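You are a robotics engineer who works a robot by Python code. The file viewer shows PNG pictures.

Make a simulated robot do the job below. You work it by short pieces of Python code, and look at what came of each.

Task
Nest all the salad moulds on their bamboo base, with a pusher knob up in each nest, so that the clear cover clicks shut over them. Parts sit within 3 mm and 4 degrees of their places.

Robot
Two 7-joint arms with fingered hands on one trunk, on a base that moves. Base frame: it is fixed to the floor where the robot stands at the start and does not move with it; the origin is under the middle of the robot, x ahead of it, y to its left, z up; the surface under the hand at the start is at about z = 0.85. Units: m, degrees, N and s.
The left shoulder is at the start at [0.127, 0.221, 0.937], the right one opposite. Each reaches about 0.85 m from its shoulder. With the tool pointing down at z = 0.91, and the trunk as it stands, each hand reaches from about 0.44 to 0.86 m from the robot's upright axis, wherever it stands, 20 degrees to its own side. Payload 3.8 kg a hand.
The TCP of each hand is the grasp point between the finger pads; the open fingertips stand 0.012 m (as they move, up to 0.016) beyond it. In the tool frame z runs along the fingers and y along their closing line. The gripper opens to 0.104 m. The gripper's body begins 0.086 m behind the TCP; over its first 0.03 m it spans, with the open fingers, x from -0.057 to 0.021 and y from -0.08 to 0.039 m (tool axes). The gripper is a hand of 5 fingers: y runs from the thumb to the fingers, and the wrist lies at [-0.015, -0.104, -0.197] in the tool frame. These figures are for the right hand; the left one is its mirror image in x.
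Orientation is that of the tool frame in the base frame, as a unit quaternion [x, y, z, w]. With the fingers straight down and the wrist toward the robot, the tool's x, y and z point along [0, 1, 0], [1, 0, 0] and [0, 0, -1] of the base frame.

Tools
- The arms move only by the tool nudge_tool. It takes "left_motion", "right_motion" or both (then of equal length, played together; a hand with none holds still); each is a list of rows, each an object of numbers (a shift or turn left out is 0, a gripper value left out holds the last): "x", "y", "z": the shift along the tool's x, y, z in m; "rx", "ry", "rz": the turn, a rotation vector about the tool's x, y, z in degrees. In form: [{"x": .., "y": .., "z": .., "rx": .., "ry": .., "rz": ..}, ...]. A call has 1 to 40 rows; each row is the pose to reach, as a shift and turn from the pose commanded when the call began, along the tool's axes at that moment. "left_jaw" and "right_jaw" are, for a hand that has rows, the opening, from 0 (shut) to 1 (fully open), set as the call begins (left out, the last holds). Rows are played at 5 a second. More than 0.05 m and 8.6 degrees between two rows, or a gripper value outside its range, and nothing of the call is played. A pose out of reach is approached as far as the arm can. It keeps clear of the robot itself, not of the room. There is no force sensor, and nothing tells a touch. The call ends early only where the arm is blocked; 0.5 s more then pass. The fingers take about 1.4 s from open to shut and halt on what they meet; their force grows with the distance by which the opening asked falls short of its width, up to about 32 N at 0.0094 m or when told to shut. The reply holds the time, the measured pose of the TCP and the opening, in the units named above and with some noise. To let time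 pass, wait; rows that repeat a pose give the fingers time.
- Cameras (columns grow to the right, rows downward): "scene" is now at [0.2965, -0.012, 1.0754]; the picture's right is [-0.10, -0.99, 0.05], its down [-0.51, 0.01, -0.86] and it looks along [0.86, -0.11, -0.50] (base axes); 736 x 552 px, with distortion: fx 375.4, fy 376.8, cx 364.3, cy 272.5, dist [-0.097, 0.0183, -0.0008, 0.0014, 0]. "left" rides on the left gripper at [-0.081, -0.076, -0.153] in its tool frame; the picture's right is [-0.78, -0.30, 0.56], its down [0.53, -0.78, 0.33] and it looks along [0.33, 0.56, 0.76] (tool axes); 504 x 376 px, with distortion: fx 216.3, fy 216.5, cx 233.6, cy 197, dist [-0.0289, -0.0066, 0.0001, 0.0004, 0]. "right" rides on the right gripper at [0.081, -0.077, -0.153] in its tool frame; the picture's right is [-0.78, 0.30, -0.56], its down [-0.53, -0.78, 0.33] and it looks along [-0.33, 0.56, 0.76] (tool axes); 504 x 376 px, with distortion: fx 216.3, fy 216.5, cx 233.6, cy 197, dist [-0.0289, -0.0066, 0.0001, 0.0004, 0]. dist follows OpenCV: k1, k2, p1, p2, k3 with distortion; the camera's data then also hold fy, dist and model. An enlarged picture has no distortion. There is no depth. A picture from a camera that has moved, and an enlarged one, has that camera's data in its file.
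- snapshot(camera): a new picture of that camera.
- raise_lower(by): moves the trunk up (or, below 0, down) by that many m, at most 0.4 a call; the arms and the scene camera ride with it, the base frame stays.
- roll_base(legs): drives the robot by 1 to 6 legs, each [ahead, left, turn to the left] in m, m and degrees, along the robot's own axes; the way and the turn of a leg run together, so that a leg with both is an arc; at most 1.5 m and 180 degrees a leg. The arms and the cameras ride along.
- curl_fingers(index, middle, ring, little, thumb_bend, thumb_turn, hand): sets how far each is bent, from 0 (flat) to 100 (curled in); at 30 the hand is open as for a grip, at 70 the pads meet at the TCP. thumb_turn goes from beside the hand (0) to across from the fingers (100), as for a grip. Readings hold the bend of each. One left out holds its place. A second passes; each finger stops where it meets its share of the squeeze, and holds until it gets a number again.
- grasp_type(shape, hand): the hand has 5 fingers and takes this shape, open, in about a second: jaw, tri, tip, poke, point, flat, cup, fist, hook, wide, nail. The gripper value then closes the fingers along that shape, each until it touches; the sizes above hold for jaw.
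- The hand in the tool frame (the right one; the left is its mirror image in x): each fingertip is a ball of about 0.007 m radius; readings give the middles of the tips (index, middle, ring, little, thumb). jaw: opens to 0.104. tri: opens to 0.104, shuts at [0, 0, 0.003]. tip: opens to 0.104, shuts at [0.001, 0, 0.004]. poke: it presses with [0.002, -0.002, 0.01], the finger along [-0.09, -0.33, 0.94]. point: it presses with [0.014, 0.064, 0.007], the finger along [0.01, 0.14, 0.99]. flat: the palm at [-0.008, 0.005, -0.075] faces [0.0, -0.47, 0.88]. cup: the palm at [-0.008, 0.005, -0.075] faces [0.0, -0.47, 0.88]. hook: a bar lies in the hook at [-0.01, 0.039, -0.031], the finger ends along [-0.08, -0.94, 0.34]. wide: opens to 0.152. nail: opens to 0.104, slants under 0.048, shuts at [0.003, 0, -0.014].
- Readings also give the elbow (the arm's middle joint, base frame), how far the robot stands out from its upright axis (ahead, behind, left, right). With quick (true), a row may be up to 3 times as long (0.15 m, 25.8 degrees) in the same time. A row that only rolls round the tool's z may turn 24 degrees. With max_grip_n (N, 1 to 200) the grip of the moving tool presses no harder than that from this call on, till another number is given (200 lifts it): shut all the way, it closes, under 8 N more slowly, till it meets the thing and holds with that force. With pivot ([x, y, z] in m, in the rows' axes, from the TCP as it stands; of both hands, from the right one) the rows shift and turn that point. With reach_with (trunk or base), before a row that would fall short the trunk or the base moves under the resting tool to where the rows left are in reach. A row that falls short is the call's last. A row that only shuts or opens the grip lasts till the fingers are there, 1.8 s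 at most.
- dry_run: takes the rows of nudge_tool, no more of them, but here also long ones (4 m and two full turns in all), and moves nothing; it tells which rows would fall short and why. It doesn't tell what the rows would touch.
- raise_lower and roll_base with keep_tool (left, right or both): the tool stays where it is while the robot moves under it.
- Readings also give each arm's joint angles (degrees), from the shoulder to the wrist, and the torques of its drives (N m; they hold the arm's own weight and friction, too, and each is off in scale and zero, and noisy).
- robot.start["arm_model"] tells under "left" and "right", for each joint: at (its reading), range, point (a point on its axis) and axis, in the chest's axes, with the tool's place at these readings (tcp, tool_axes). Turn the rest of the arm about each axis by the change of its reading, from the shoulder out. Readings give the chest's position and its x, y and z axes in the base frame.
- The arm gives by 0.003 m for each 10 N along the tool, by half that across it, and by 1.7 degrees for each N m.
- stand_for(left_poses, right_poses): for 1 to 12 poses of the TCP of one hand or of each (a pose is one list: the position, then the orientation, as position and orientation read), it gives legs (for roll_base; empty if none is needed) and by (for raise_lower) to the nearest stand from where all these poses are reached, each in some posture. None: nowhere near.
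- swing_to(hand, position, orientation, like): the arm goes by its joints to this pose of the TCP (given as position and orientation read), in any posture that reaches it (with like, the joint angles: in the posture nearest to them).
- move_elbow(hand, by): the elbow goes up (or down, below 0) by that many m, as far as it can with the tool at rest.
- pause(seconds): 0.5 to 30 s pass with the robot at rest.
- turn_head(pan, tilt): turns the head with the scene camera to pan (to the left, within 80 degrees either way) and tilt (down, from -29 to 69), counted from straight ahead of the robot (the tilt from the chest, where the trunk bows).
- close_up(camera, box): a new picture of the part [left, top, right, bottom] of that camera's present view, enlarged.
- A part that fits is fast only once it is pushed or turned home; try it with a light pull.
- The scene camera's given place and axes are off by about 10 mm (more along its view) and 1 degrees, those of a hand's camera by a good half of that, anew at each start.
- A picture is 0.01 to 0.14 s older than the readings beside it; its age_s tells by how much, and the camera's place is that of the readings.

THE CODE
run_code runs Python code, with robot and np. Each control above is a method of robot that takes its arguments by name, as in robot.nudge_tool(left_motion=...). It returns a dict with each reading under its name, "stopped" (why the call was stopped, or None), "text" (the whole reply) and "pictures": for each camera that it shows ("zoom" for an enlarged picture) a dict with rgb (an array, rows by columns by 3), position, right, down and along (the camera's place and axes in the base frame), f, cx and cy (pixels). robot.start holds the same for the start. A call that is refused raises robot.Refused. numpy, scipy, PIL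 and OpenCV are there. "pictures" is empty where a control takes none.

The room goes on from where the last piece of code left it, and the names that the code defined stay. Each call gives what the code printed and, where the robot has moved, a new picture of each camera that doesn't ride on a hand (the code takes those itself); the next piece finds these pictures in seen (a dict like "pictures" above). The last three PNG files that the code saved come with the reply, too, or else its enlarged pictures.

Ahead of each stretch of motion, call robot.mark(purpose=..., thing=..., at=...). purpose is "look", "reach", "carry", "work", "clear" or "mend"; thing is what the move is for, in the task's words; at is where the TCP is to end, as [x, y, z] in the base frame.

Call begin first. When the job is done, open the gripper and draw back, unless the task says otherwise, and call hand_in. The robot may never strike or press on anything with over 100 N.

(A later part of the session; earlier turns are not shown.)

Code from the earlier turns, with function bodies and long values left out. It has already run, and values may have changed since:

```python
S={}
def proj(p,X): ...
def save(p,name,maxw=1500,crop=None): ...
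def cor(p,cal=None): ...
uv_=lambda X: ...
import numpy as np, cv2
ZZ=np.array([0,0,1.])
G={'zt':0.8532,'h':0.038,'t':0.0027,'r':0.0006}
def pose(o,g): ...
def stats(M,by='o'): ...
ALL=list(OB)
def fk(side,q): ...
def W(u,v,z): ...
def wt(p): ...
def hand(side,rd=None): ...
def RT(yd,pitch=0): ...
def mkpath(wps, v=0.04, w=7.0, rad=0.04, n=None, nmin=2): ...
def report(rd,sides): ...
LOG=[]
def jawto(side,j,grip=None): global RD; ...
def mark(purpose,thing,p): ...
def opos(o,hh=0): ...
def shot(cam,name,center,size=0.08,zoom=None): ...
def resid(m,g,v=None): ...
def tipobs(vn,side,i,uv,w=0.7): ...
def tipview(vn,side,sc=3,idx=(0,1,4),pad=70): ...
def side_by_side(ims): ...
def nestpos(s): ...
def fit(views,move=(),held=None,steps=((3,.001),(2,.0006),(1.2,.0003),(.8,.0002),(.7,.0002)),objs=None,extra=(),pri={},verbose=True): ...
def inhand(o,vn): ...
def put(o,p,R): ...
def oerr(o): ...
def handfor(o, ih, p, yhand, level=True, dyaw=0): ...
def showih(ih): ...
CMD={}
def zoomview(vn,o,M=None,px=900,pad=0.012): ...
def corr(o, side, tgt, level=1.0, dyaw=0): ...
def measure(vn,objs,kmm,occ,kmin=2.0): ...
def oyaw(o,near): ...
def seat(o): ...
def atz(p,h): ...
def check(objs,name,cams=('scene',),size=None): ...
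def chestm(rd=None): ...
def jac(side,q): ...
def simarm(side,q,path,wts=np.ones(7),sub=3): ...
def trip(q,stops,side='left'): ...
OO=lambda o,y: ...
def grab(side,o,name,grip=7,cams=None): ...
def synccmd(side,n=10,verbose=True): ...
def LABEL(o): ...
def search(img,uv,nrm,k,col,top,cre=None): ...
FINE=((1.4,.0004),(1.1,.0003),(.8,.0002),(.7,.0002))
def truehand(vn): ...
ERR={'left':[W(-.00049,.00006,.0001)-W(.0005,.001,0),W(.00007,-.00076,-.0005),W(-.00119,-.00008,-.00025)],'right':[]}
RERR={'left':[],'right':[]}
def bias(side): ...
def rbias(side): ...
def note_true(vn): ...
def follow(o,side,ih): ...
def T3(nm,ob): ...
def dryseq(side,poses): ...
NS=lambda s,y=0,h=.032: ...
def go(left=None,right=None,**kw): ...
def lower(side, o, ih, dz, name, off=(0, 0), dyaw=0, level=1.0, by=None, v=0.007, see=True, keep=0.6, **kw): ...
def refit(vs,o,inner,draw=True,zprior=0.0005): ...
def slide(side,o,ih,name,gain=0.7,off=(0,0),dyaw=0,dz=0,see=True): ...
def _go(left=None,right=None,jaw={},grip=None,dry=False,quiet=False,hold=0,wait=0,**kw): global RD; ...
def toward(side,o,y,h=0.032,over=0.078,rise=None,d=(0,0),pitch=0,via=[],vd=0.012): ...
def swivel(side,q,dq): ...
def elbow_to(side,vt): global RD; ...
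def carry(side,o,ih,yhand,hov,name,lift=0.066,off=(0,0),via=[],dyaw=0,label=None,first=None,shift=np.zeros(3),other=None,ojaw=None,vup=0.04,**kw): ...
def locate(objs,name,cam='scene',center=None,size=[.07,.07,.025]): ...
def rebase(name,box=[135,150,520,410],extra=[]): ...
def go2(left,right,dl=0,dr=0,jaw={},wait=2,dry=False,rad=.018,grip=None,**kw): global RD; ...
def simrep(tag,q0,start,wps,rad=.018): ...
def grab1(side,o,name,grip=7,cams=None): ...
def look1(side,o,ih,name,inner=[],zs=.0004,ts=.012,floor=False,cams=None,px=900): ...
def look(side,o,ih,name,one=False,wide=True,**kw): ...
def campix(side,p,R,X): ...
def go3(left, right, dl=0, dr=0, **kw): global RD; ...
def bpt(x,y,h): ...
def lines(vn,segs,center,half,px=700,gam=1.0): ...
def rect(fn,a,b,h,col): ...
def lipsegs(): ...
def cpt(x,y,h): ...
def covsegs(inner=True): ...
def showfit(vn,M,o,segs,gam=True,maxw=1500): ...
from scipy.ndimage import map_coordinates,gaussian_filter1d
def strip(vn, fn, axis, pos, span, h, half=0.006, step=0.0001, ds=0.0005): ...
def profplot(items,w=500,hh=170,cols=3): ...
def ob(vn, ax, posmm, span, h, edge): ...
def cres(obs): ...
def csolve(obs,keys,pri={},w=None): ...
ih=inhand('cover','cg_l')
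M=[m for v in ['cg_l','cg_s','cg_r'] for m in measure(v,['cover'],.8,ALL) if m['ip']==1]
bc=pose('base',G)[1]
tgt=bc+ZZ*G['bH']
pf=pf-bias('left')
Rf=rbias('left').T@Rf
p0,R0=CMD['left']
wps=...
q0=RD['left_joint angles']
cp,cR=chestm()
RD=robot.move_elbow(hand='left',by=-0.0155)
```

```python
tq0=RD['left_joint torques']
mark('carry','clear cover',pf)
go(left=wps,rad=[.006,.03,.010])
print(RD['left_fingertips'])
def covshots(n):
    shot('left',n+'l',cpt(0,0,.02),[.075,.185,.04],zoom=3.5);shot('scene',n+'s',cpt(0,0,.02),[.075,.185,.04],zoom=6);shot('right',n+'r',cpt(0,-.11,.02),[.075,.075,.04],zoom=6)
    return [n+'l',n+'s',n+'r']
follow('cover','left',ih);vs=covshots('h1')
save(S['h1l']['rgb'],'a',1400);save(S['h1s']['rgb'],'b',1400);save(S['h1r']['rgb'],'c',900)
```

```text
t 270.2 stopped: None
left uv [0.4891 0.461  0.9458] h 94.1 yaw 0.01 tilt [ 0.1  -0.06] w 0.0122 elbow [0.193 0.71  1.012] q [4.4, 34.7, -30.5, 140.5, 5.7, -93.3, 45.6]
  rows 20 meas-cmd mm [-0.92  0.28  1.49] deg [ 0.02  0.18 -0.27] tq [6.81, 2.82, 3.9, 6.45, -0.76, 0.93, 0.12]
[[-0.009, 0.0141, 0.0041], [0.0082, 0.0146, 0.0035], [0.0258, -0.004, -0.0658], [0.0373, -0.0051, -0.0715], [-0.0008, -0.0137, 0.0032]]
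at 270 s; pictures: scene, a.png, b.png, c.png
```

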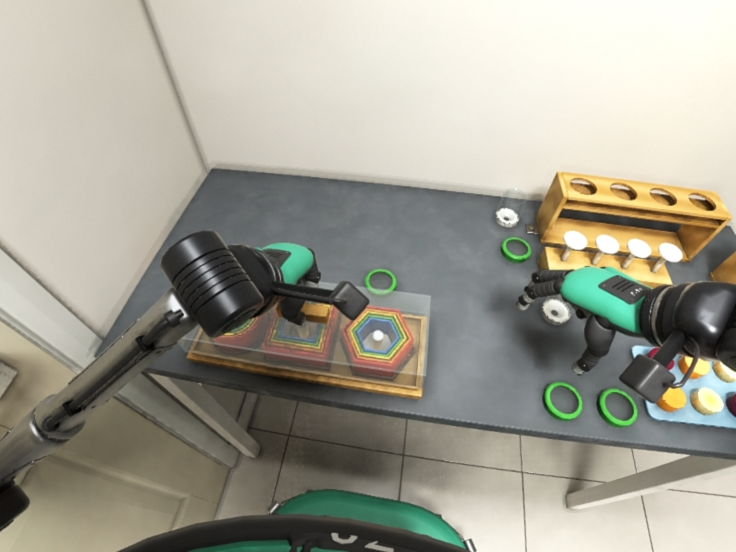

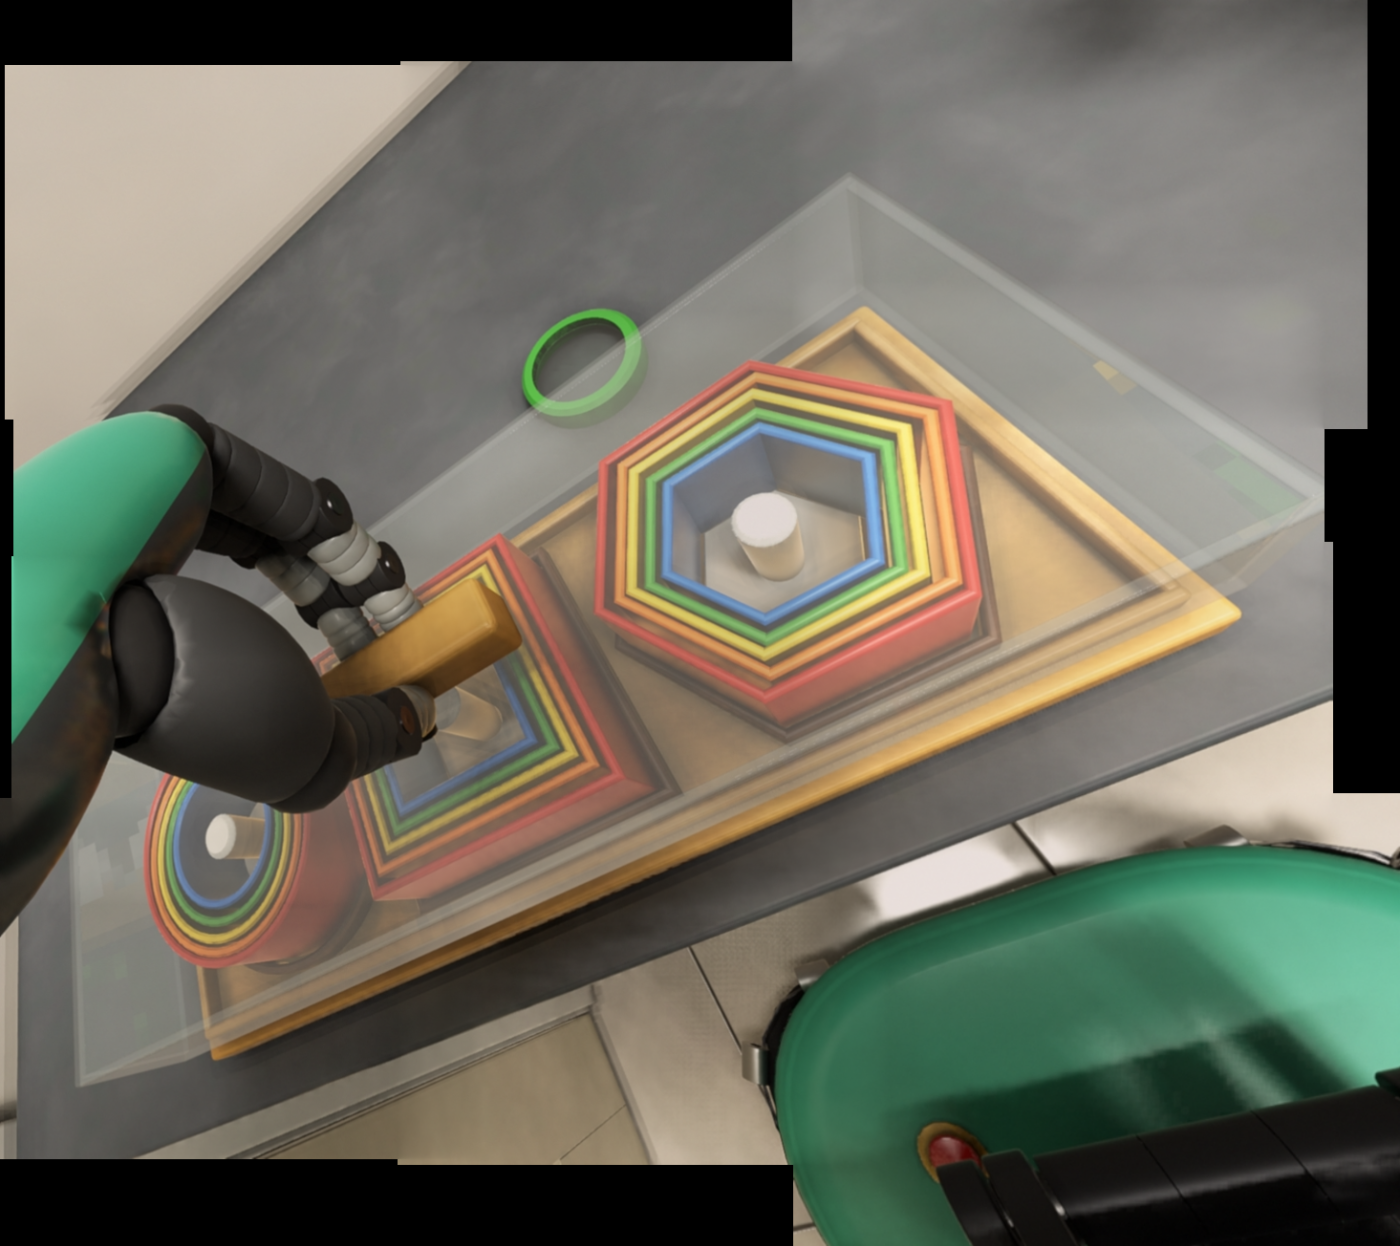

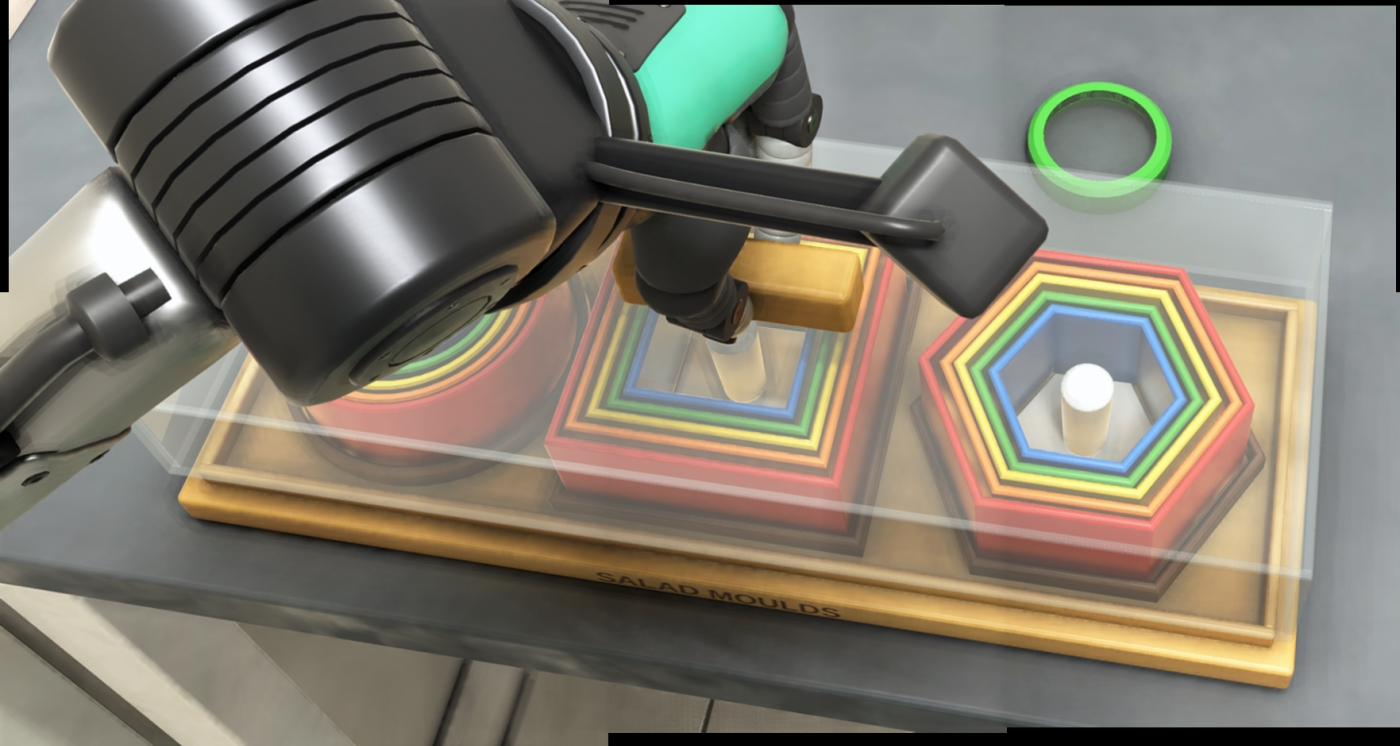

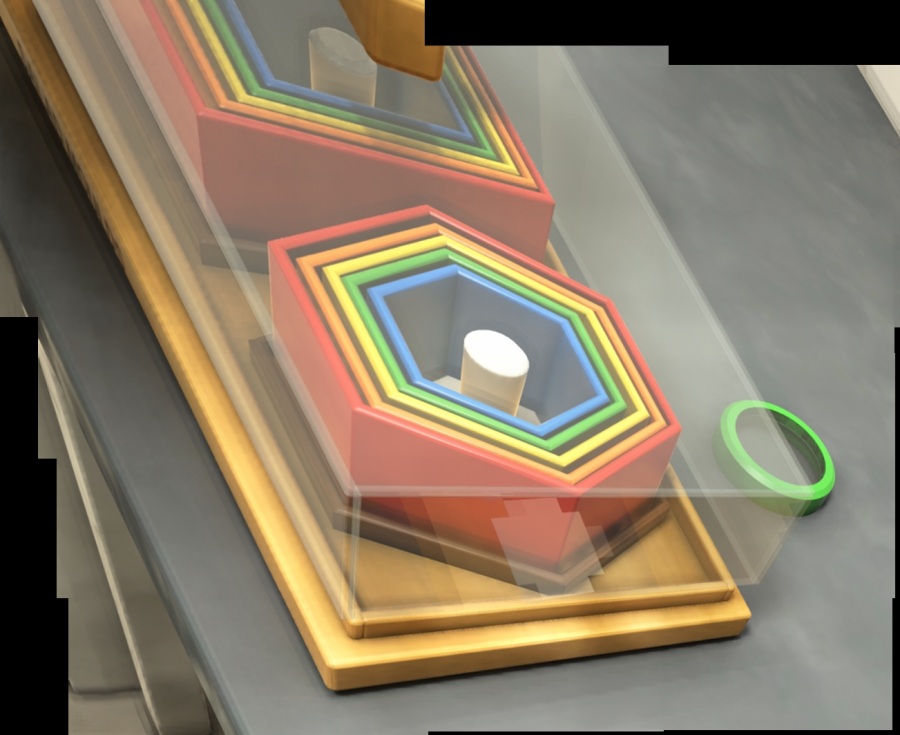

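```python
pic=seen['scene'];print(uv_(np.array(pic['position'])),uv_(np.array(pic['along'])))
print([k for k in RD if not k.startswith(('left','right'))]);print(RD['left_elbow'],RD['left_joint torques'],tq0)
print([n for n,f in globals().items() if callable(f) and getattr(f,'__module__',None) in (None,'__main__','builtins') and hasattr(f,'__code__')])
print([k for k in S if 'lev' in k or 'door' in k or 'elb' in k])
cp,cR=chestm();a,B,pts=fk('left',RD['left_joint angles']);print([np.round(uv_(cR@p+cp),3).tolist() for p in pts])
for i,(qq,e) in enumerate(swivel('left',RD['left_joint angles'],1.)):
    if i%4==3 and i<44: print(i,np.round(e,4),np.round(qq,0))
```

```text
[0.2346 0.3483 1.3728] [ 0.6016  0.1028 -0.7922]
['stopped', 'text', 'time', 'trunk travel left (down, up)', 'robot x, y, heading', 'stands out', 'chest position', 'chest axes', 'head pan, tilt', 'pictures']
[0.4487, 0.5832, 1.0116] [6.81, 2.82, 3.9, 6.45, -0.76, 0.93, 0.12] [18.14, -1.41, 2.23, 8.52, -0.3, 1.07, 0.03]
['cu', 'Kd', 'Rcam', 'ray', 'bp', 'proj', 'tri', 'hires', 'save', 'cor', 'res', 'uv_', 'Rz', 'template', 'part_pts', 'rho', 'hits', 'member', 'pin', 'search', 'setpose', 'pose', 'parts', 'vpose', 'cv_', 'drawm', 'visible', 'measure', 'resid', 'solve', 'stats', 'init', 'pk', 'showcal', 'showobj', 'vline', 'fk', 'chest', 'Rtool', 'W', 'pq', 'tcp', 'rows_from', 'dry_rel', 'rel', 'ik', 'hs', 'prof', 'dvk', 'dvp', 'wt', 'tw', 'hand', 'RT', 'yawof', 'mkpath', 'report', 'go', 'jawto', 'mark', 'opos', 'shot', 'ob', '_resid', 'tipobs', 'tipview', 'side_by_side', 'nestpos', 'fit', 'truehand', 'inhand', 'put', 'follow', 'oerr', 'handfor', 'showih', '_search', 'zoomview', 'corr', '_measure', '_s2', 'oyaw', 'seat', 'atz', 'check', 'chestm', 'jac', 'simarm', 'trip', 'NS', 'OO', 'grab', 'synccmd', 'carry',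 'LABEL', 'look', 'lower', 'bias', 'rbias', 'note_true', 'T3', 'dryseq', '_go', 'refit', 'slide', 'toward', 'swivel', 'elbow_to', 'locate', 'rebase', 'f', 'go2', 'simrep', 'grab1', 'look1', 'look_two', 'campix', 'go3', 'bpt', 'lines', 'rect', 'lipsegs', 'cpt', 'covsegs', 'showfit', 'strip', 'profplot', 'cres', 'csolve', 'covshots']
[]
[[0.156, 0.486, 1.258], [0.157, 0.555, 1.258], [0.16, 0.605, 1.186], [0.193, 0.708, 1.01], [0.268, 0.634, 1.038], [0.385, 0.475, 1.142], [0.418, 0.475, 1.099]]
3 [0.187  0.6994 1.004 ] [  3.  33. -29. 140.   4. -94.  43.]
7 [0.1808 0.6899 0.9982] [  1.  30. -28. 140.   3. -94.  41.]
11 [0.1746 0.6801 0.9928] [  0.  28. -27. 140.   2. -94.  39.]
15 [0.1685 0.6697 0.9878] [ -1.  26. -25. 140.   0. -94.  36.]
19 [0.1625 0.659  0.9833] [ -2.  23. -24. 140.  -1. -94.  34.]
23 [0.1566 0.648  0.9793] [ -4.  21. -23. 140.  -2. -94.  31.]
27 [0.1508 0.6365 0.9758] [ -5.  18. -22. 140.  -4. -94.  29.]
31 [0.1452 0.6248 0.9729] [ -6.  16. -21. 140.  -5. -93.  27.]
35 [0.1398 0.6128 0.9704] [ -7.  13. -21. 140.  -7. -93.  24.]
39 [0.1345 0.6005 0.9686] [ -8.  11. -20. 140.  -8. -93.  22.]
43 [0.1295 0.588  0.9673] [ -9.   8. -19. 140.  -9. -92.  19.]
at 270 s; pictures: none, as the robot has not moved
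```

```python
import re
print(len(LOG));print(LOG[-1][:1500])
```

```text
89
time: 270.2
left_position: [0.628, 0.2406, 0.9458]
left_orientation: [0.831, 0.557, 0.0, 0.001]
left_width: 0.0122
left_shape: tri
left_bend: [65.0, 65.0, 100.0, 100.0, 65.0, 100.0]
left_fingertips: [[-0.009, 0.0141, 0.0041], [0.0082, 0.0146, 0.0035], [0.0258, -0.004, -0.0658], [0.0373, -0.0051, -0.0715], [-0.0008, -0.0137, 0.0032]]
left_joint angles: [4.4, 34.7, -30.5, 140.5, 5.7, -93.3, 45.6]
left_joint torques: [6.81, 2.82, 3.9, 6.45, -0.76, 0.93, 0.12]
left_elbow: [0.4487, 0.5832, 1.0116]
right_position: [0.5148, -0.0639, 0.9522]
right_orientation: [0.624, 0.78, 0.036, 0.028]
right_width: 0.0838
right_shape: tri
right_bend: [37.0, 37.0, 95.0, 96.0, 38.0, 98.0]
right_fingertips: [[0.009, 0.0496, 0.0033], [-0.008, 0.0498, 0.0041], [-0.0255, -0.0065, -0.0551], [-0.0361, -0.0088, -0.0619], [-0.0005, -0.0509, 0.0038]]
right_joint angles: [98.1, 84.4, -120.7, 135.4, -129.8, 33.4, -148.3]
right_joint torques: [7.36, -0.78, 7.43, 1.2, -0.27, -0.9, 0.0]
right_elbow: [0.1176, -0.2377, 1.2451]
left joints allow a turn about the tool's z of: [250.0, -50.0]
trunk travel left (down, up): [-0.33, 0.126]
robot x, y, heading: [0.2476, 0.2626, -23.1]
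stands out: [0.441, 0.391, 0.441, 0.579]
chest position: [0.2327, 0.2663, 1.2592]
chest axes: [[0.9177, -0.3949, -0.0438], [0.3953, 0.9185, 0.0006], [0.0401, -0.0179, 0.999]]
head pan, tilt: [10.0, 49.9]
at 270 s; pictures: none, as the robot has not moved
```

```python
import ast
def getv(t,k):
    m=re.search(r'^'+re.escape(k)+r': (.*)$',t,re.M);return np.array(ast.literal_eval(m.group(1))) if m else None
Q=np.array([getv(t,'left_joint angles') for t in LOG if getv(t,'left_joint torques') is not None]);TQ=np.array([getv(t,'left_joint torques') for t in LOG if getv(t,'left_joint torques') is not None])
gz=cR.T@ZZ
def feat(q):
    def U(q):
        a,B,p=fk('left',q);return np.array([p[2]@gz,p[3]@gz,p[4]@gz,p[5]@gz,p[6]@gz,a@gz,*(B.T@gz)])
    return np.array([(U(q+np.eye(7)[j]*.01)-U(q-np.eye(7)[j]*.01))/np.radians(.02) for j in range(7)])
F=np.array([feat(q) for q in Q]);use=np.arange(len(Q))[(np.abs(np.diff(Q,axis=0,prepend=Q[:1]*0)).max(1)>1)][:-1]
for j in range(4):
    A=np.c_[F[:,j,:],np.ones(len(Q))];w=np.linalg.solve(A[use].T@A[use]+1e-4*np.eye(A.shape[1]),A[use].T@TQ[use,j]);r=TQ[:,j]-A@w
    print('J',j+1,'rms',r[use].std().round(2),'last',r[-4:].round(2))
e=lambda q:uv_(cR@fk('left',q)[2][3]+cp)
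print('elbow jac m/rad',np.array([(e(Q[-1]+np.eye(7)[j]*.01)-e(Q[-1]))/np.radians(.01) for j in range(4)]).round(3).tolist())
print('tcp z jac',F[-1][:4,5].round(3))
```

```text
J 1 rms 0.29 last [0.43 0.28 0.75 0.84]
J 2 rms 0.3 last [-0.56 -0.14 -0.35  0.73]
J 3 rms 0.17 last [-0.21  0.05  0.39  0.44]
J 4 rms 0.26 last [-0.2   0.15  0.27  0.36]
elbow jac m/rad [[0.248, -0.004, 0.034], [-0.001, 0.248, 0.154], [0.015, 0.021, 0.015], [0.0, 0.0, 0.0]]
tcp z jac [ 0.335 -0.089  0.193  0.332]
at 270 s; pictures: none, as the robot has not moved
```

```python
mark('look','left elbow near the door lever',CMD['left'][0])
r=robot.turn_head(pan=78,tilt=42);RD=r;LOG.append(r['text'])
pic=robot.snapshot(camera='scene')['pictures']['scene'];pic['cam']='scene'
q=cor(pic,{'scene':np.array([G[f'cal.scene.{i}'] for i in range(6)])})
uv=proj(q,[wt(np.array(x)) for x in (W(.193,.71,1.012),W(.204,.761,1.02),W(.32,.761,1.02))]);print(uv)
c=uv[1];box=[max(0,c[0]-150),max(0,c[1]-110),min(736,c[0]+150),min(552,c[1]+115)]
z=robot.close_up(camera='scene',box=[int(b) for b in box])['pictures']['zoom'];save(z['rgb'],'a',1100);ELB=[(pic,z,box)]
```

```text
[[331.3435 346.3012]
 [332.5945 309.9692]
 [417.1912 293.2831]]
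at 272 s; pictures: scene, a.png
```

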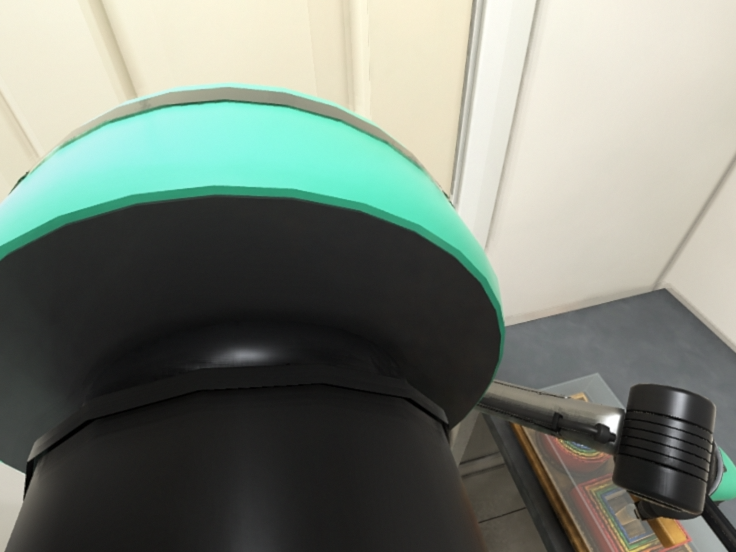

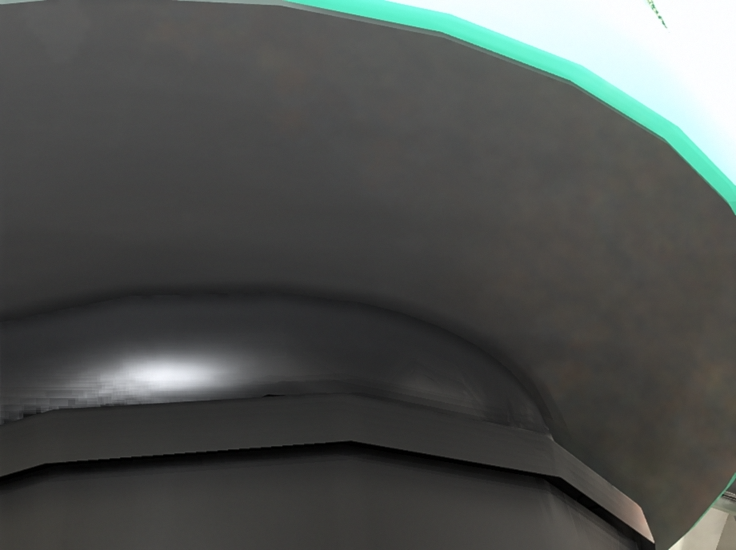

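```python
mark('carry','clear cover',pf)
RD=robot.turn_head(pan=10,tilt=50);LOG.append(RD['text']);print(RD['left_joint torques'],RD['left_joint angles'])
RD=robot.move_elbow(hand='left',by=-0.035);LOG.append(RD['text']);report(RD,['left']);print(RD['left_joint torques'])
print(uv_(hand('left')[0]-CMD['left'][0])*1000)
Q=np.array([getv(t,'left_joint angles') for t in LOG if getv(t,'left_joint torques') is not None]);TQ=np.array([getv(t,'left_joint torques') for t in LOG if getv(t,'left_joint torques') is not None])
F=np.array([feat(q) for q in Q]);WT=[]
for j in range(4):
    A=np.c_[F[:,j,:],np.ones(len(Q))];w=np.linalg.solve(A[use].T@A[use]+1e-4*np.eye(A.shape[1]),A[use].T@TQ[use,j]);r=TQ[:,j]-A@w;WT.append(w)
    print('J',j+1,'rms',r[use].std().round(2),'last',r[-5:].round(2))
```

```text
[7.5, 2.38, 4.15, 6.79, -0.73, 0.85, 0.06] [4.4, 34.6, -30.5, 140.4, 5.6, -93.2, 45.6]
t 274.9 stopped: None
left uv [0.4893 0.461  0.9456] h 93.9 yaw 0.01 tilt [ 0.1  -0.06] w 0.0122 elbow [0.155 0.646 0.98 ] q [-3.9, 20.4, -23.1, 140.3, -2.7, -93.4, 31.0]
[6.68, 0.58, 1.87, 7.54, -0.59, 1.0, 0.12]
[-0.7005  0.268   1.2872]
J 1 rms 0.29 last [0.75 0.84 1.57 1.52 1.67]
J 2 rms 0.3 last [-0.35  0.73  0.19  0.3  -0.01]
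J 3 rms 0.17 last [ 0.39  0.44  0.51  0.69 -0.04]
J 4 rms 0.26 last [0.27 0.36 0.77 0.69 1.11]
at 275 s; pictures: scene
```

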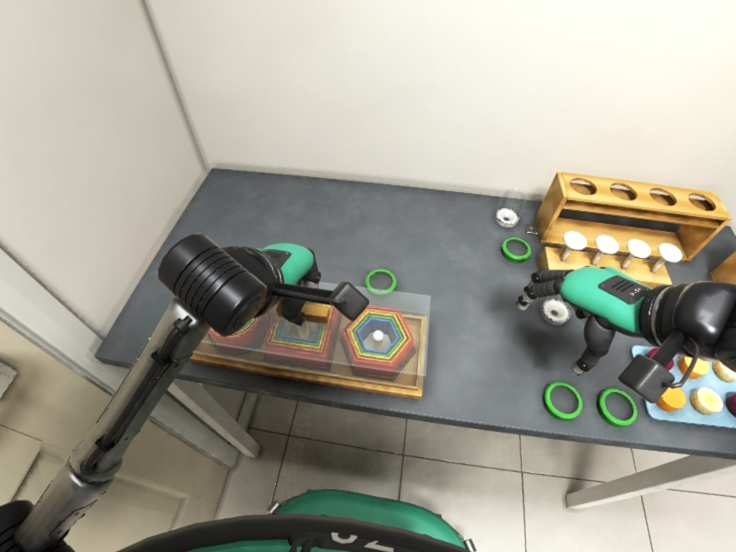

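```python
NEST=[o for o in ALL if o!='cover' and o!='base' and not o.startswith('push')]
def regviews(vs):
    M=fit(vs,objs=['base']+NEST,steps=((3,.001),(2,.0006))+FINE,verbose=False)
    for v in vs: print(v,stats([m for m in M if m['v']==v]),np.round([G[f'dv.{v}.{i}']*1000 for i in range(3)],2),np.degrees([G[f'dv.{v}.{i}'] for i in range(3,6)]).round(3))
    return M
def cerr():
    R,t=pose('cover',G);Rb,tb=pose('base',G);f=lambda x,y:(Rb.T@(cpt(x,y,0)-tb)-[x,y,G['bH']])*1000
    return 'centre %s  right end %s  left end %s  near %.2f far %.2f'%(f(0,0).round(2),f(0,-.168).round(2),f(0,.168).round(2),f(-.059,0)[2],f(.059,0)[2])
vs=covshots('h2');M=regviews(vs)
p,R=truehand('h2l');put('cover',p+R@ih[0],R@ih[1]);print(cerr());note_true('h2l')
EDG=[('l','x',-.06,(-.13,-.06),1),('l','x',-.06,(.09,.15),1),('l','x',.06,(-.16,-.125),1),('l','x',.06,(-.075,-.03),1),('l','y',-.169,(-.04,.05),1),('l','y',.169,(-.055,-.005),1),
     ('s','y',-.169,(-.05,.05),1),('s','x',.06,(-.165,-.14),1),('s','x',.06,(-.04,-.025),1),('r','x',.06,(-.14,-.06),1),('r','y',-.169,(.03,.05),1),('l','y',-.169,(-.04,.04),0),
     ('l','x',-.06,(-.15,-.08),0),('l','x',-.06,(-.04,.04),0),('l','x',-.06,(.08,.15),0)]
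def covprof(n,E=EDG,half=.006):
    it=[]
    for c,ax,pos,sp,lv in E:
        off,st=strip(n+c,cpt,ax,pos,sp,G['cH']*lv,half=half);it.append((f'{"TOP" if lv else "FOOT"} {n+c} {ax}={pos} {sp}',pos,off,st))
    return profplot(it)
save(covprof('h2'),'a',1600)
save(covprof('cg_',[e for e in EDG if e[0]=='l']) if False else showfit('h2l',M,'base',covsegs(False),gam=False),'b',1500)
```

```text
h2l {'base': (136, 0.13), 'redS': (64, 0.23), 'blueR': (46, 0.12), 'orangeR': (44, 0.05), 'yellowR': (30, 0.08), 'yellowS': (12, 0.05), 'yellowH': (72, 0.07), 'greenR': (48, 0.06), 'greenS': (28, 0.19), 'redH': (79, 0.08), 'greenH': (73, 0.12), 'blueS': (9, 0.08), 'orangeS': (47, 0.07), 'orangeH': (72, 0.04), 'redR': (51, 0.13), 'blueH': (61, 0.05)} [ 0.9  -0.3   0.09] [0.045 0.053 0.03 ]
h2s {'base': (88, 0.15), 'redS': (50, 0.21), 'orangeR': (22, 0.08), 'yellowR': (12, 0.03), 'yellowS': (39, 0.06), 'yellowH': (72, 0.03), 'greenR': (5, 0.33), 'greenS': (19, 0.08), 'redH': (71, 0.05), 'greenH': (72, 0.06), 'blueS': (23, 0.06), 'orangeS': (37, 0.1), 'orangeH': (72, 0.06), 'redR': (29, 0.25), 'blueH': (74, 0.05)} [-0.08 -0.1   0.3 ] [-0.001  0.022  0.005]
h2r {'base': (51, 0.11), 'redS': (37, 0.1), 'yellowS': (27, 0.09), 'yellowH': (72, 0.03), 'greenS': (25, 0.09), 'redH': (79, 0.08), 'greenH': (72, 0.04), 'orangeS': (37, 0.02), 'orangeH': (72, 0.03), 'blueH': (73, 0.05)} [-1.04 -0.88 -0.09] [-0.039 -0.048  0.035]
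centre [ 0.26  0.43 14.84]  right end [-0.38  0.44 15.14]  left end [ 0.9   0.43 14.53]  near 15.04 far 14.63
  true-cmd [ 0.21  0.19 -0.65] [ 0.01  0.17 -0.3 ] bias [-0.23 -0.29 -1.76]
at 275 s; pictures: a.png, b.png
```

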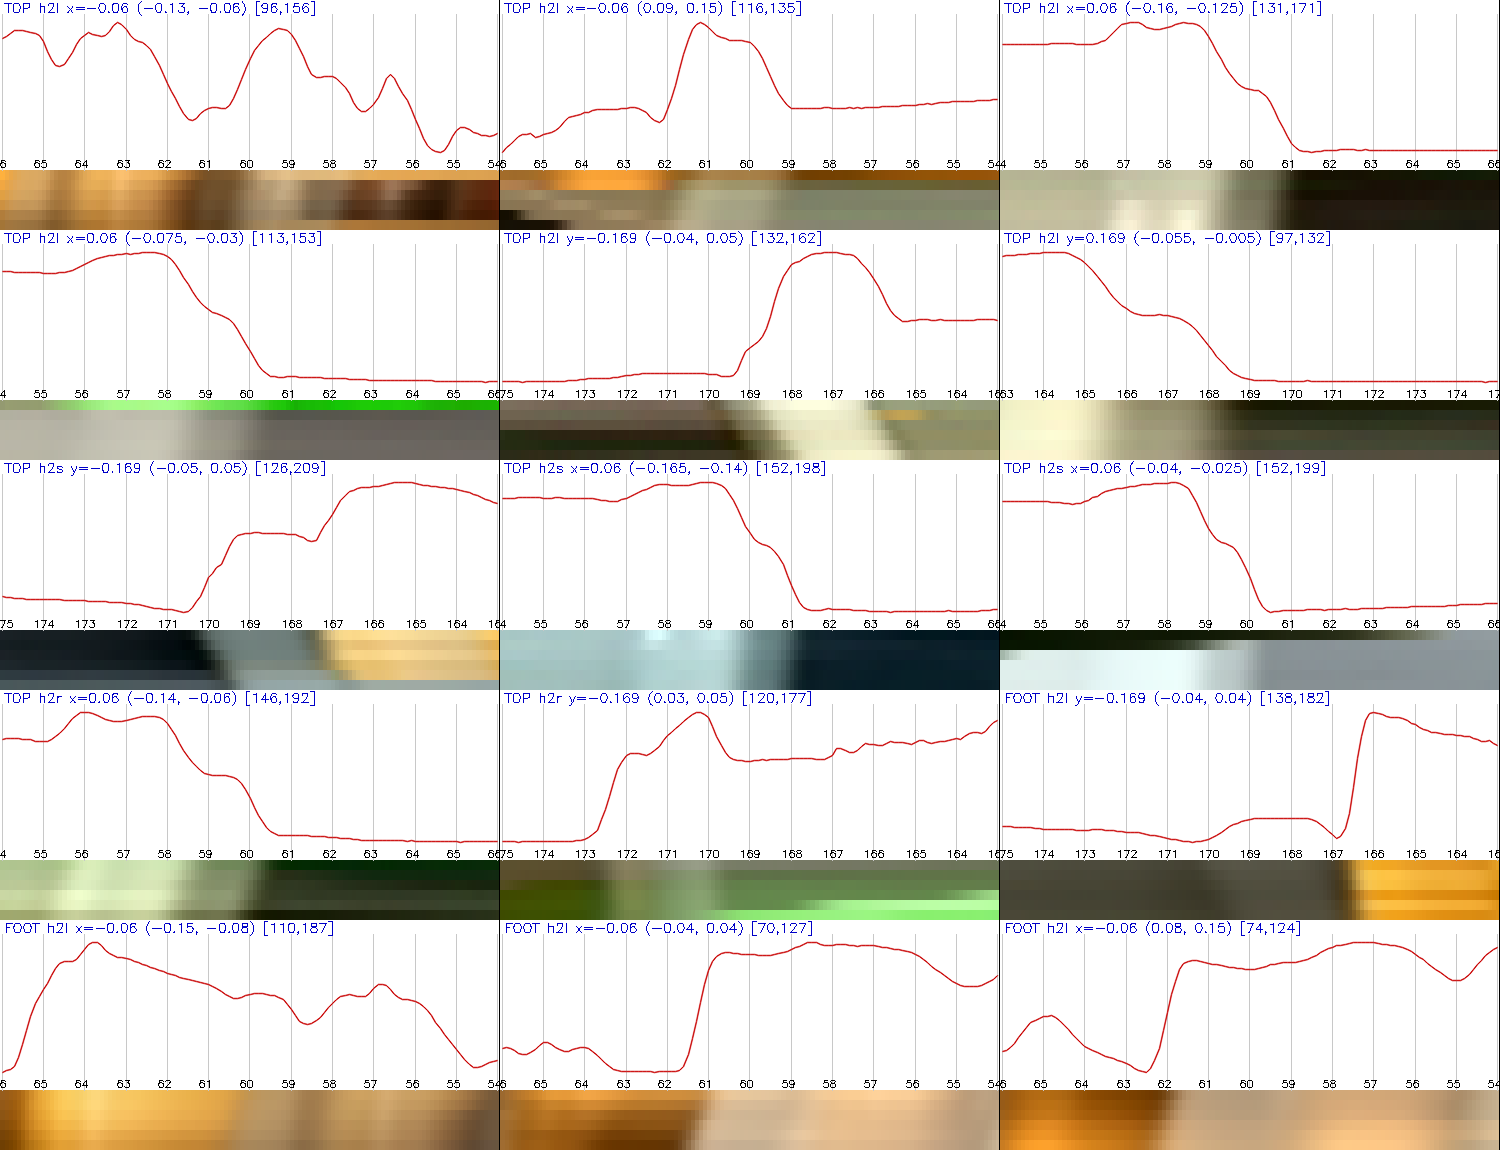

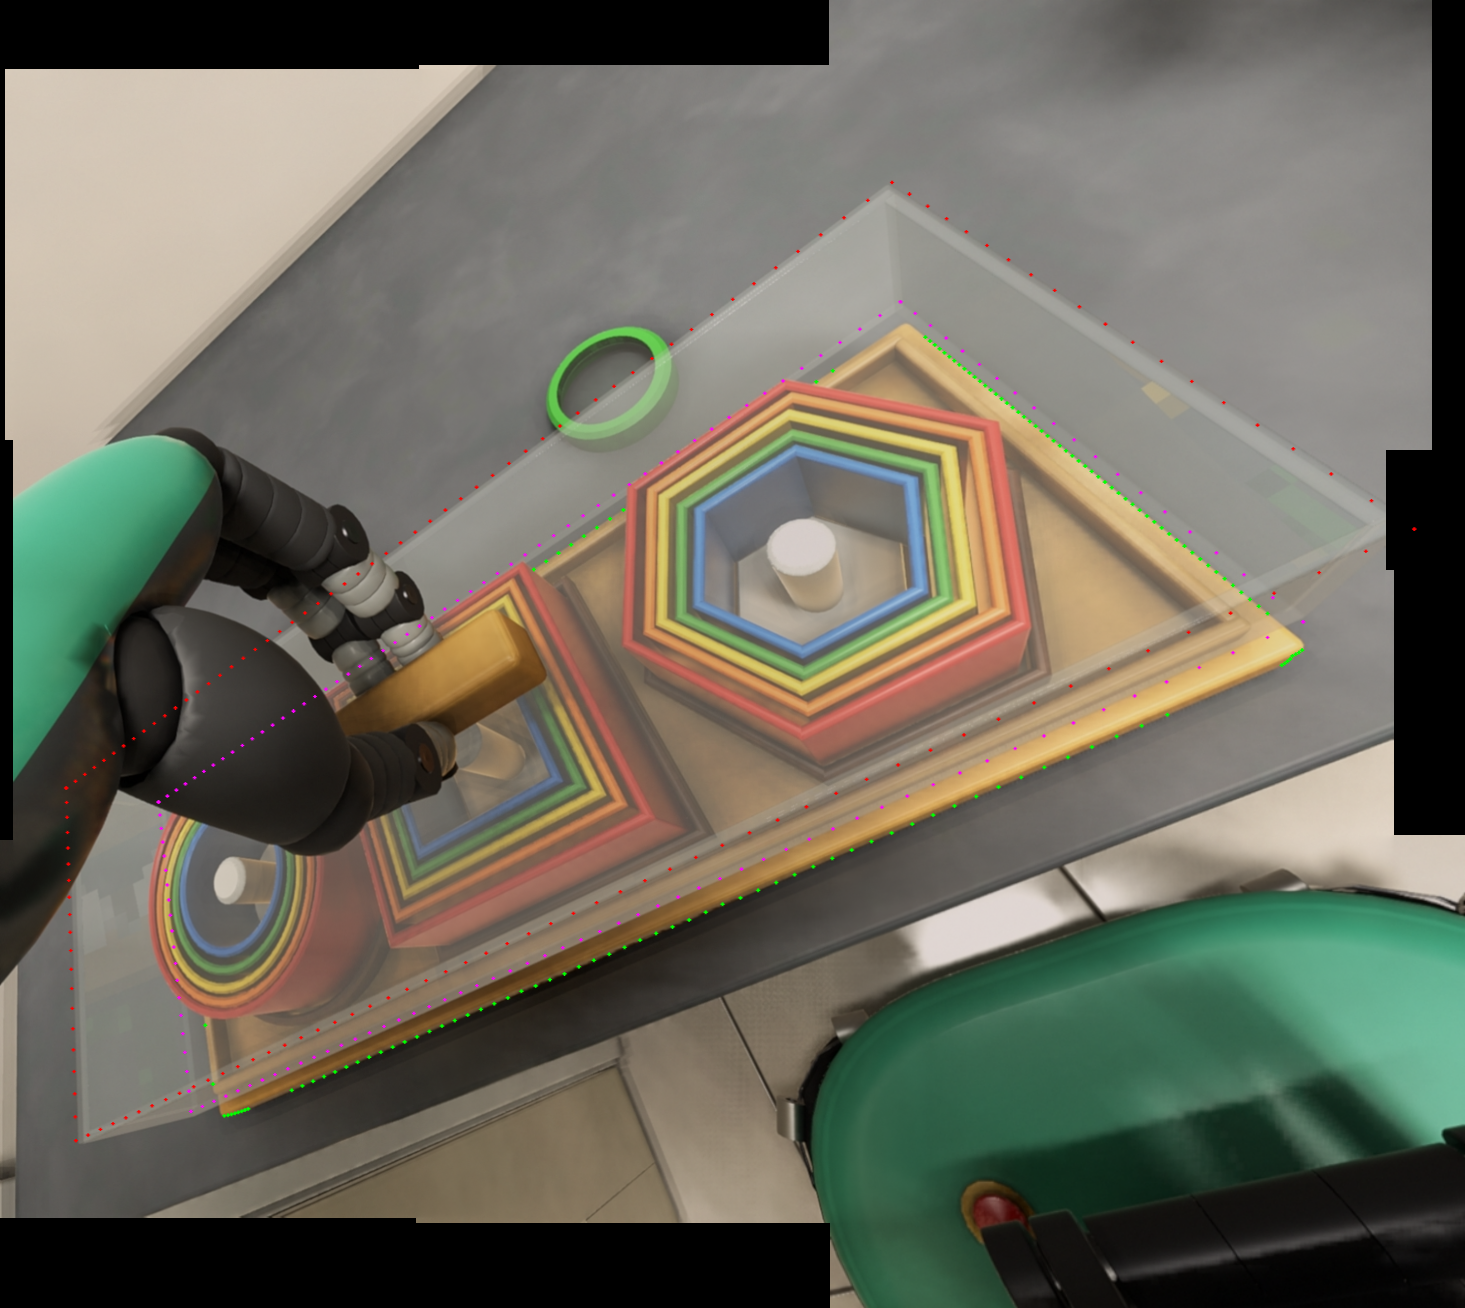

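```python
def O(n,c,ax,val,sp,lv,w=1.): return ob(n+c,ax,val,sp,G['cH']*lv,('o',lv))|{'w':w}
n='h2'
O1=[O(n,'l','x',60.75,(-.16,-.125),1),O(n,'l','x',60.05,(-.075,-.03),1),O(n,'l','y',-169.1,(-.04,.05),1),O(n,'l','y',168.15,(-.055,-.005),1,.5),O(n,'s','y',-169.85,(-.05,.05),1),O(n,'s','x',61.0,(-.165,-.14),1),O(n,'s','x',60.1,(-.04,-.025),1),
    O(n,'r','x',60.1,(-.14,-.06),1),O(n,'r','y',-169.8,(.03,.05),1,.5),O(n,'l','x',-61.78,(.09,.15),1),O(n,'l','y',-169.7,(-.04,.04),0),O(n,'l','x',-60.2,(-.15,-.08),0,.7),O(n,'l','x',-60.97,(-.04,.04),0),O(n,'l','x',-61.82,(.08,.15),0)]
CK=['cover.'+k for k in ('x','y','z','rx','ry','yaw')]
csolve(O1,CK);print(cerr());showih(inhand('cover','h2l'))
EDG=[('l','x',.0606,(-.16,-.125),1),('l','x',.0606,(-.07,-.03),1),('l','y',-.1694,(-.04,0),1),('l','y',-.1694,(0,.05),1),('l','y',.1694,(-.055,-.005),1),
     ('s','y',-.1694,(-.05,0),1),('s','y',-.1694,(0,.055),1),('s','x',.0606,(-.165,-.14),1),('s','x',.0606,(-.04,-.025),1),('r','x',.0606,(-.13,-.06),1),('r','x',.0606,(-.06,0),1),
     ('l','x',-.0606,(-.15,-.08),0),('l','x',-.0606,(-.04,.04),0),('l','x',-.0606,(.08,.15),0),('s','x',-.0606,(-.14,-.06),0),('s','x',-.0606,(.06,.15),0),('r','y',-.1694,(-.04,.04),0),('r','x',-.0606,(-.15,-.08),0)]
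def autoobs(n,E,win=.0012,show=True):
    out=[]
    for c,ax,pos,sp,lv in E:
        if n+c not in S: continue
        off,st=strip(n+c,cpt,ax,pos,sp,G['cH']*lv,half=.004);pr=np.nanmedian(st,0)
        if not np.isfinite(pr).all(): continue
        sg=np.sign(pos);ch=pr[:,2] if lv==0 else pr.mean(1)       # the cover adds a haze: brighter, most of all in blue
        g=-sg*gaussian_filter1d(ch,1.5,order=1);k=np.where(abs(off)<=win)[0];mx=g[k].max()
        pk=[i for i in k if g[i]>=g[i-1] and g[i]>g[i+1] and g[i]>(.4 if lv else .7)*mx]
        if mx<.25 or not pk: print('none',c,ax,pos,sp,lv);continue
        i=max(pk,key=lambda i:sg*off[i]);d=.5*(g[i-1]-g[i+1])/(g[i-1]-2*g[i]+g[i+1])
        out.append(O(n,c,ax,(pos+off[i]+d*1e-4)*1000,sp,lv,.5 if (c=='l' and pos>.1) or (c=='r' and ax=='y') else 1.))
    return out
O2=autoobs('h2',EDG);csolve(O2,CK);print(cerr());showih(inhand('cover','h2l'))
save(covprof('h2',EDG,.004),'a',1600)
```

```text
res [0.02, 0.01, -0.28, 0.1, 0.17, 0.06, 0.07, -0.17, -0.28, 0.05, 0.2, 0.06, -0.03, -0.04]
{'cover.x': (-0.47, 0.11), 'cover.y': (-0.17, 0.12), 'cover.z': (-0.64, 0.16), 'cover.rx': (1.31, 1.68), 'cover.ry': (3.75, 4.52), 'cover.yaw': (7.45, 1.07)}
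centre [-0.11  0.1  14.2 ]  right end [ 0.5   0.1  14.53]  left end [-0.72  0.1  13.86]  near 14.64 far 13.76
  in hand mm [-0.31 -1.02 61.37] tilt [0.05 0.52]
res [0.13, 0.07, -0.07, -0.06, -0.01, 0.09, -0.04, 0.14, 0.14, -0.11, -0.09, 0.08, 0.1, -0.05, 0.01, -0.03, 0.32, 0.17]
{'cover.x': (-0.09, 0.1), 'cover.y': (0.02, 0.1), 'cover.z': (-0.05, 0.14), 'cover.rx': (0.37, 1.58), 'cover.ry': (-3.29, 4.86), 'cover.yaw': (1.26, 0.9)}
centre [-0.2   0.08 14.15]  right end [ 0.61  0.08 14.22]  left end [-1.02  0.08 14.08]  near 14.42 far 13.88
  in hand mm [-0.33 -1.12 61.42] tilt [-0.05  0.36]
at 275 s; pictures: a.png
```

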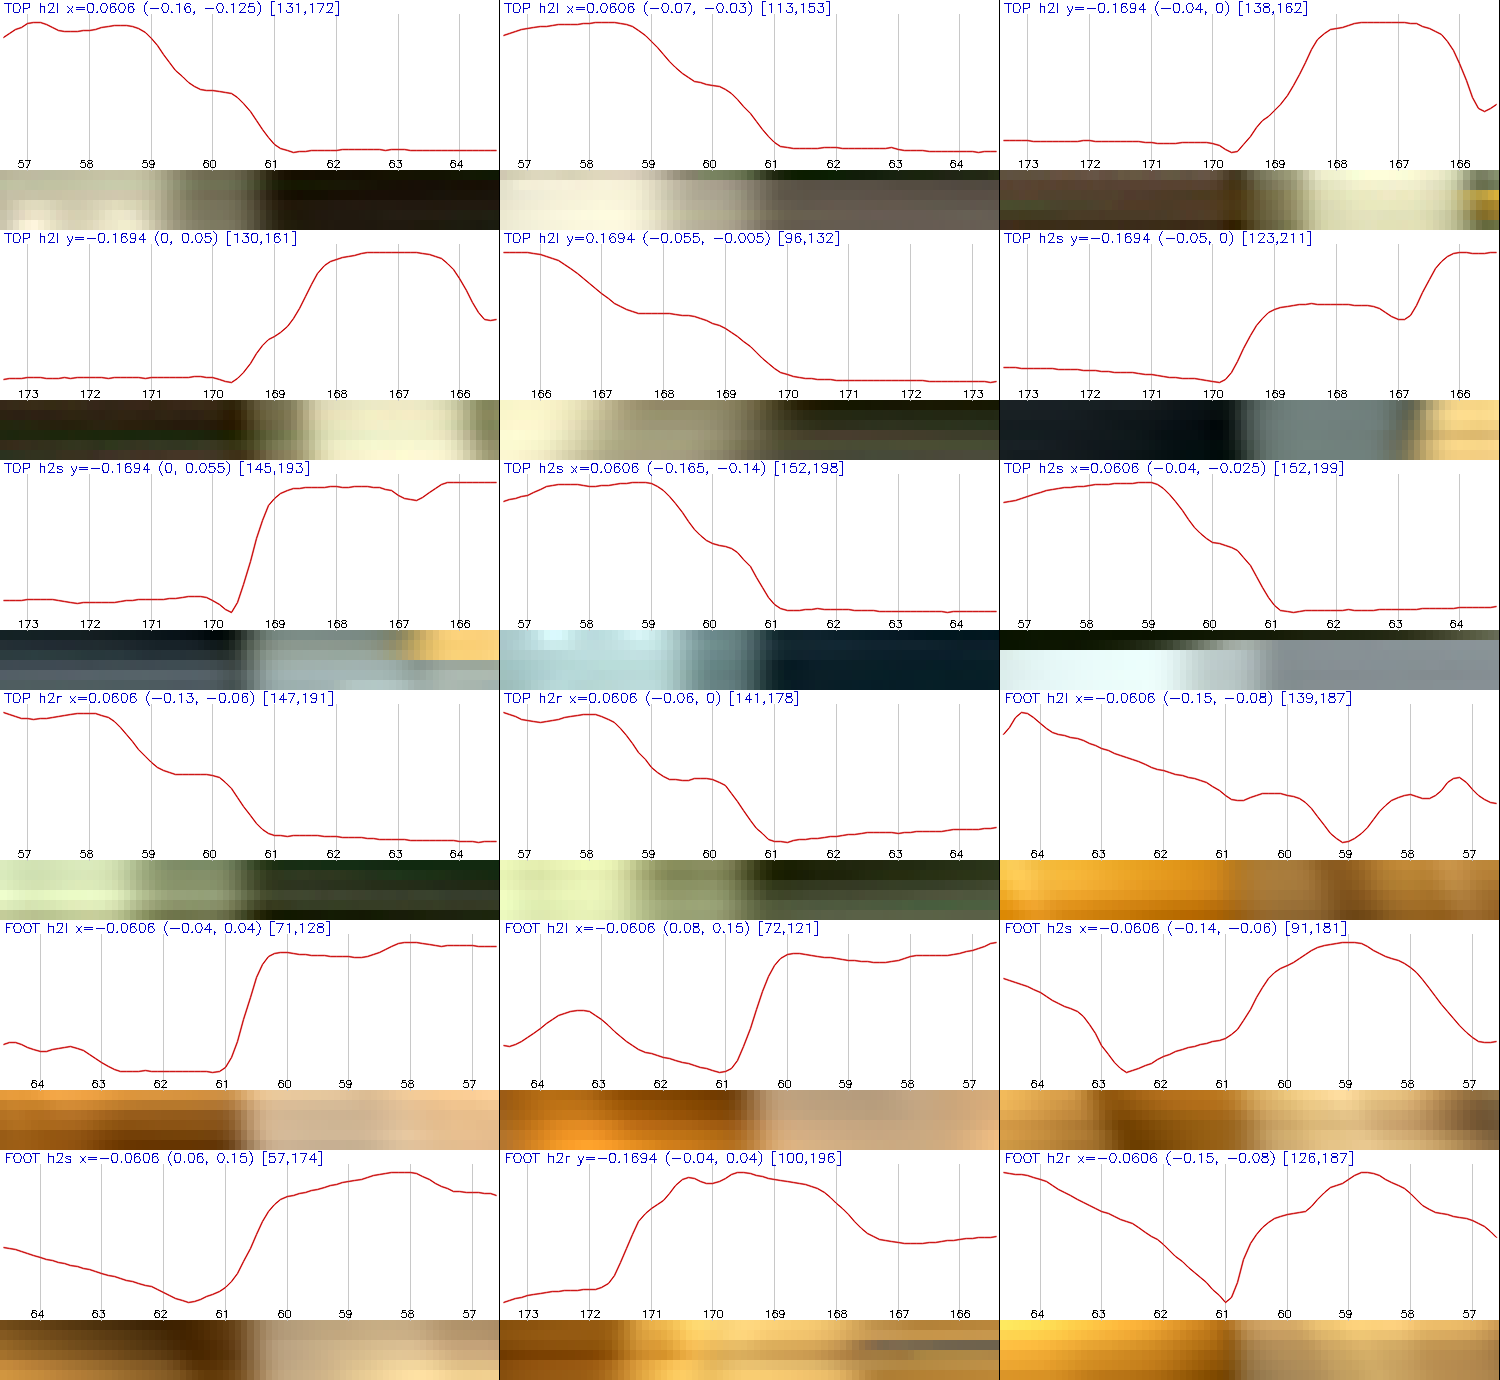

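```python
for e,r in zip(ERR['left'][-22:],RERR['left'][-22:]): print((uv_(e)*1000).round(2),np.degrees(uv_(r)).round(2))
print(RD['text'][:400])
```

```text
[ 0.03  0.13 -3.06] [-0.33  0.05 -0.23]
[ 0.58 -0.23 -1.76] [-0.35  0.12 -0.24]
[ 1.03 -0.13 -0.6 ] [-0.16 -0.06  0.01]
[ 0.03 -0.38 -1.57] [-0.06  0.05 -0.08]
[-0.34 -0.49 -1.52] [-0.04 -0.03  0.13]
[ 1.53  1.55 -0.91] [ 0.1   0.12 -0.12]
[-0.5  -1.32 -1.94] [ 0.18 -0.07  0.25]
[-0.81 -0.36 -0.75] [ 0.14 -0.24 -0.11]
[ 0.19 -1.16  0.63] [ 0.09  0.15 -0.29]
[ 0.14  0.14 -1.58] [ 0.13 -0.23 -0.09]
[-0.54  0.32 -1.33] [-0.08  0.09  0.19]
[-0.12 -0.4  -0.09] [ 0.04 -0.01 -0.14]
[-0.3  -1.11 -1.66] [-0.07 -0.21 -0.13]
[-0.56 -0.22 -1.05] [-0.13  0.07  0.06]
[ 0.6  -0.38 -1.25] [-0.15  0.1   0.22]
[ 0.06 -0.24 -2.04] [ 0.29  0.02 -0.21]
[-0.03 -0.24 -1.81] [ 0.29 -0.03 -0.21]
[ 0.5  -0.74 -1.68] [-0.09 -0.06 -0.26]
[-1.04 -0.67 -2.72] [ 0.09  0.06 -0.02]
[-0.52  0.48 -2.43] [-0.01  0.13  0.14]
[-0.52 -0.74 -1.25] [ 0.1  -0.26  0.07]
[ 0.21  0.19 -0.65] [ 0.01  0.17 -0.3 ]
time: 274.9
left_position: [0.6282, 0.2405, 0.9456]
left_orientation: [0.831, 0.557, 0.0, 0.001]
left_width: 0.0122
left_shape: tri
left_bend: [65.0, 65.0, 100.0, 100.0, 65.0, 100.0]
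left_fingertips: [[-0.009, 0.0141, 0.0041], [0.0082, 0.0146, 0.0035], [0.0258, -0.004, -0.0658], [0.0373, -0.0051, -0.0715], [-0.0008, -0.0137, 0.0032]]
left_joint angles: [-3.9, 20.4, -23.1, 140.3, -2.7, -93.4, 31.0]
at 275 s; pictures: none, as the robot has not moved
```

```python
ps,Rs_=synccmd('left',n=40)
dflt=lambda: None
E=np.array([uv_(e)*1000 for e in ERR['left']]);Wr=np.array([np.degrees(uv_(r)) for r in RERR['left']]);print(len(E),E.mean(0).round(2),E.std(0).round(2),Wr.mean(0).round(2),Wr.std(0).round(2))
```

```text
sync left rms 0.37 cmd-track [-0.72  0.26 -0.68] [-0.02 -0.12  0.03] meas-cmd [0.02 0.01 1.96] [ 0.04  0.3  -0.3 ]
39 [-0.26 -0.32 -1.2 ] [0.74 0.63 0.79] [ 0.01 -0.05 -0.1 ] [0.17 0.16 0.16]
at 275 s; pictures: scene
```

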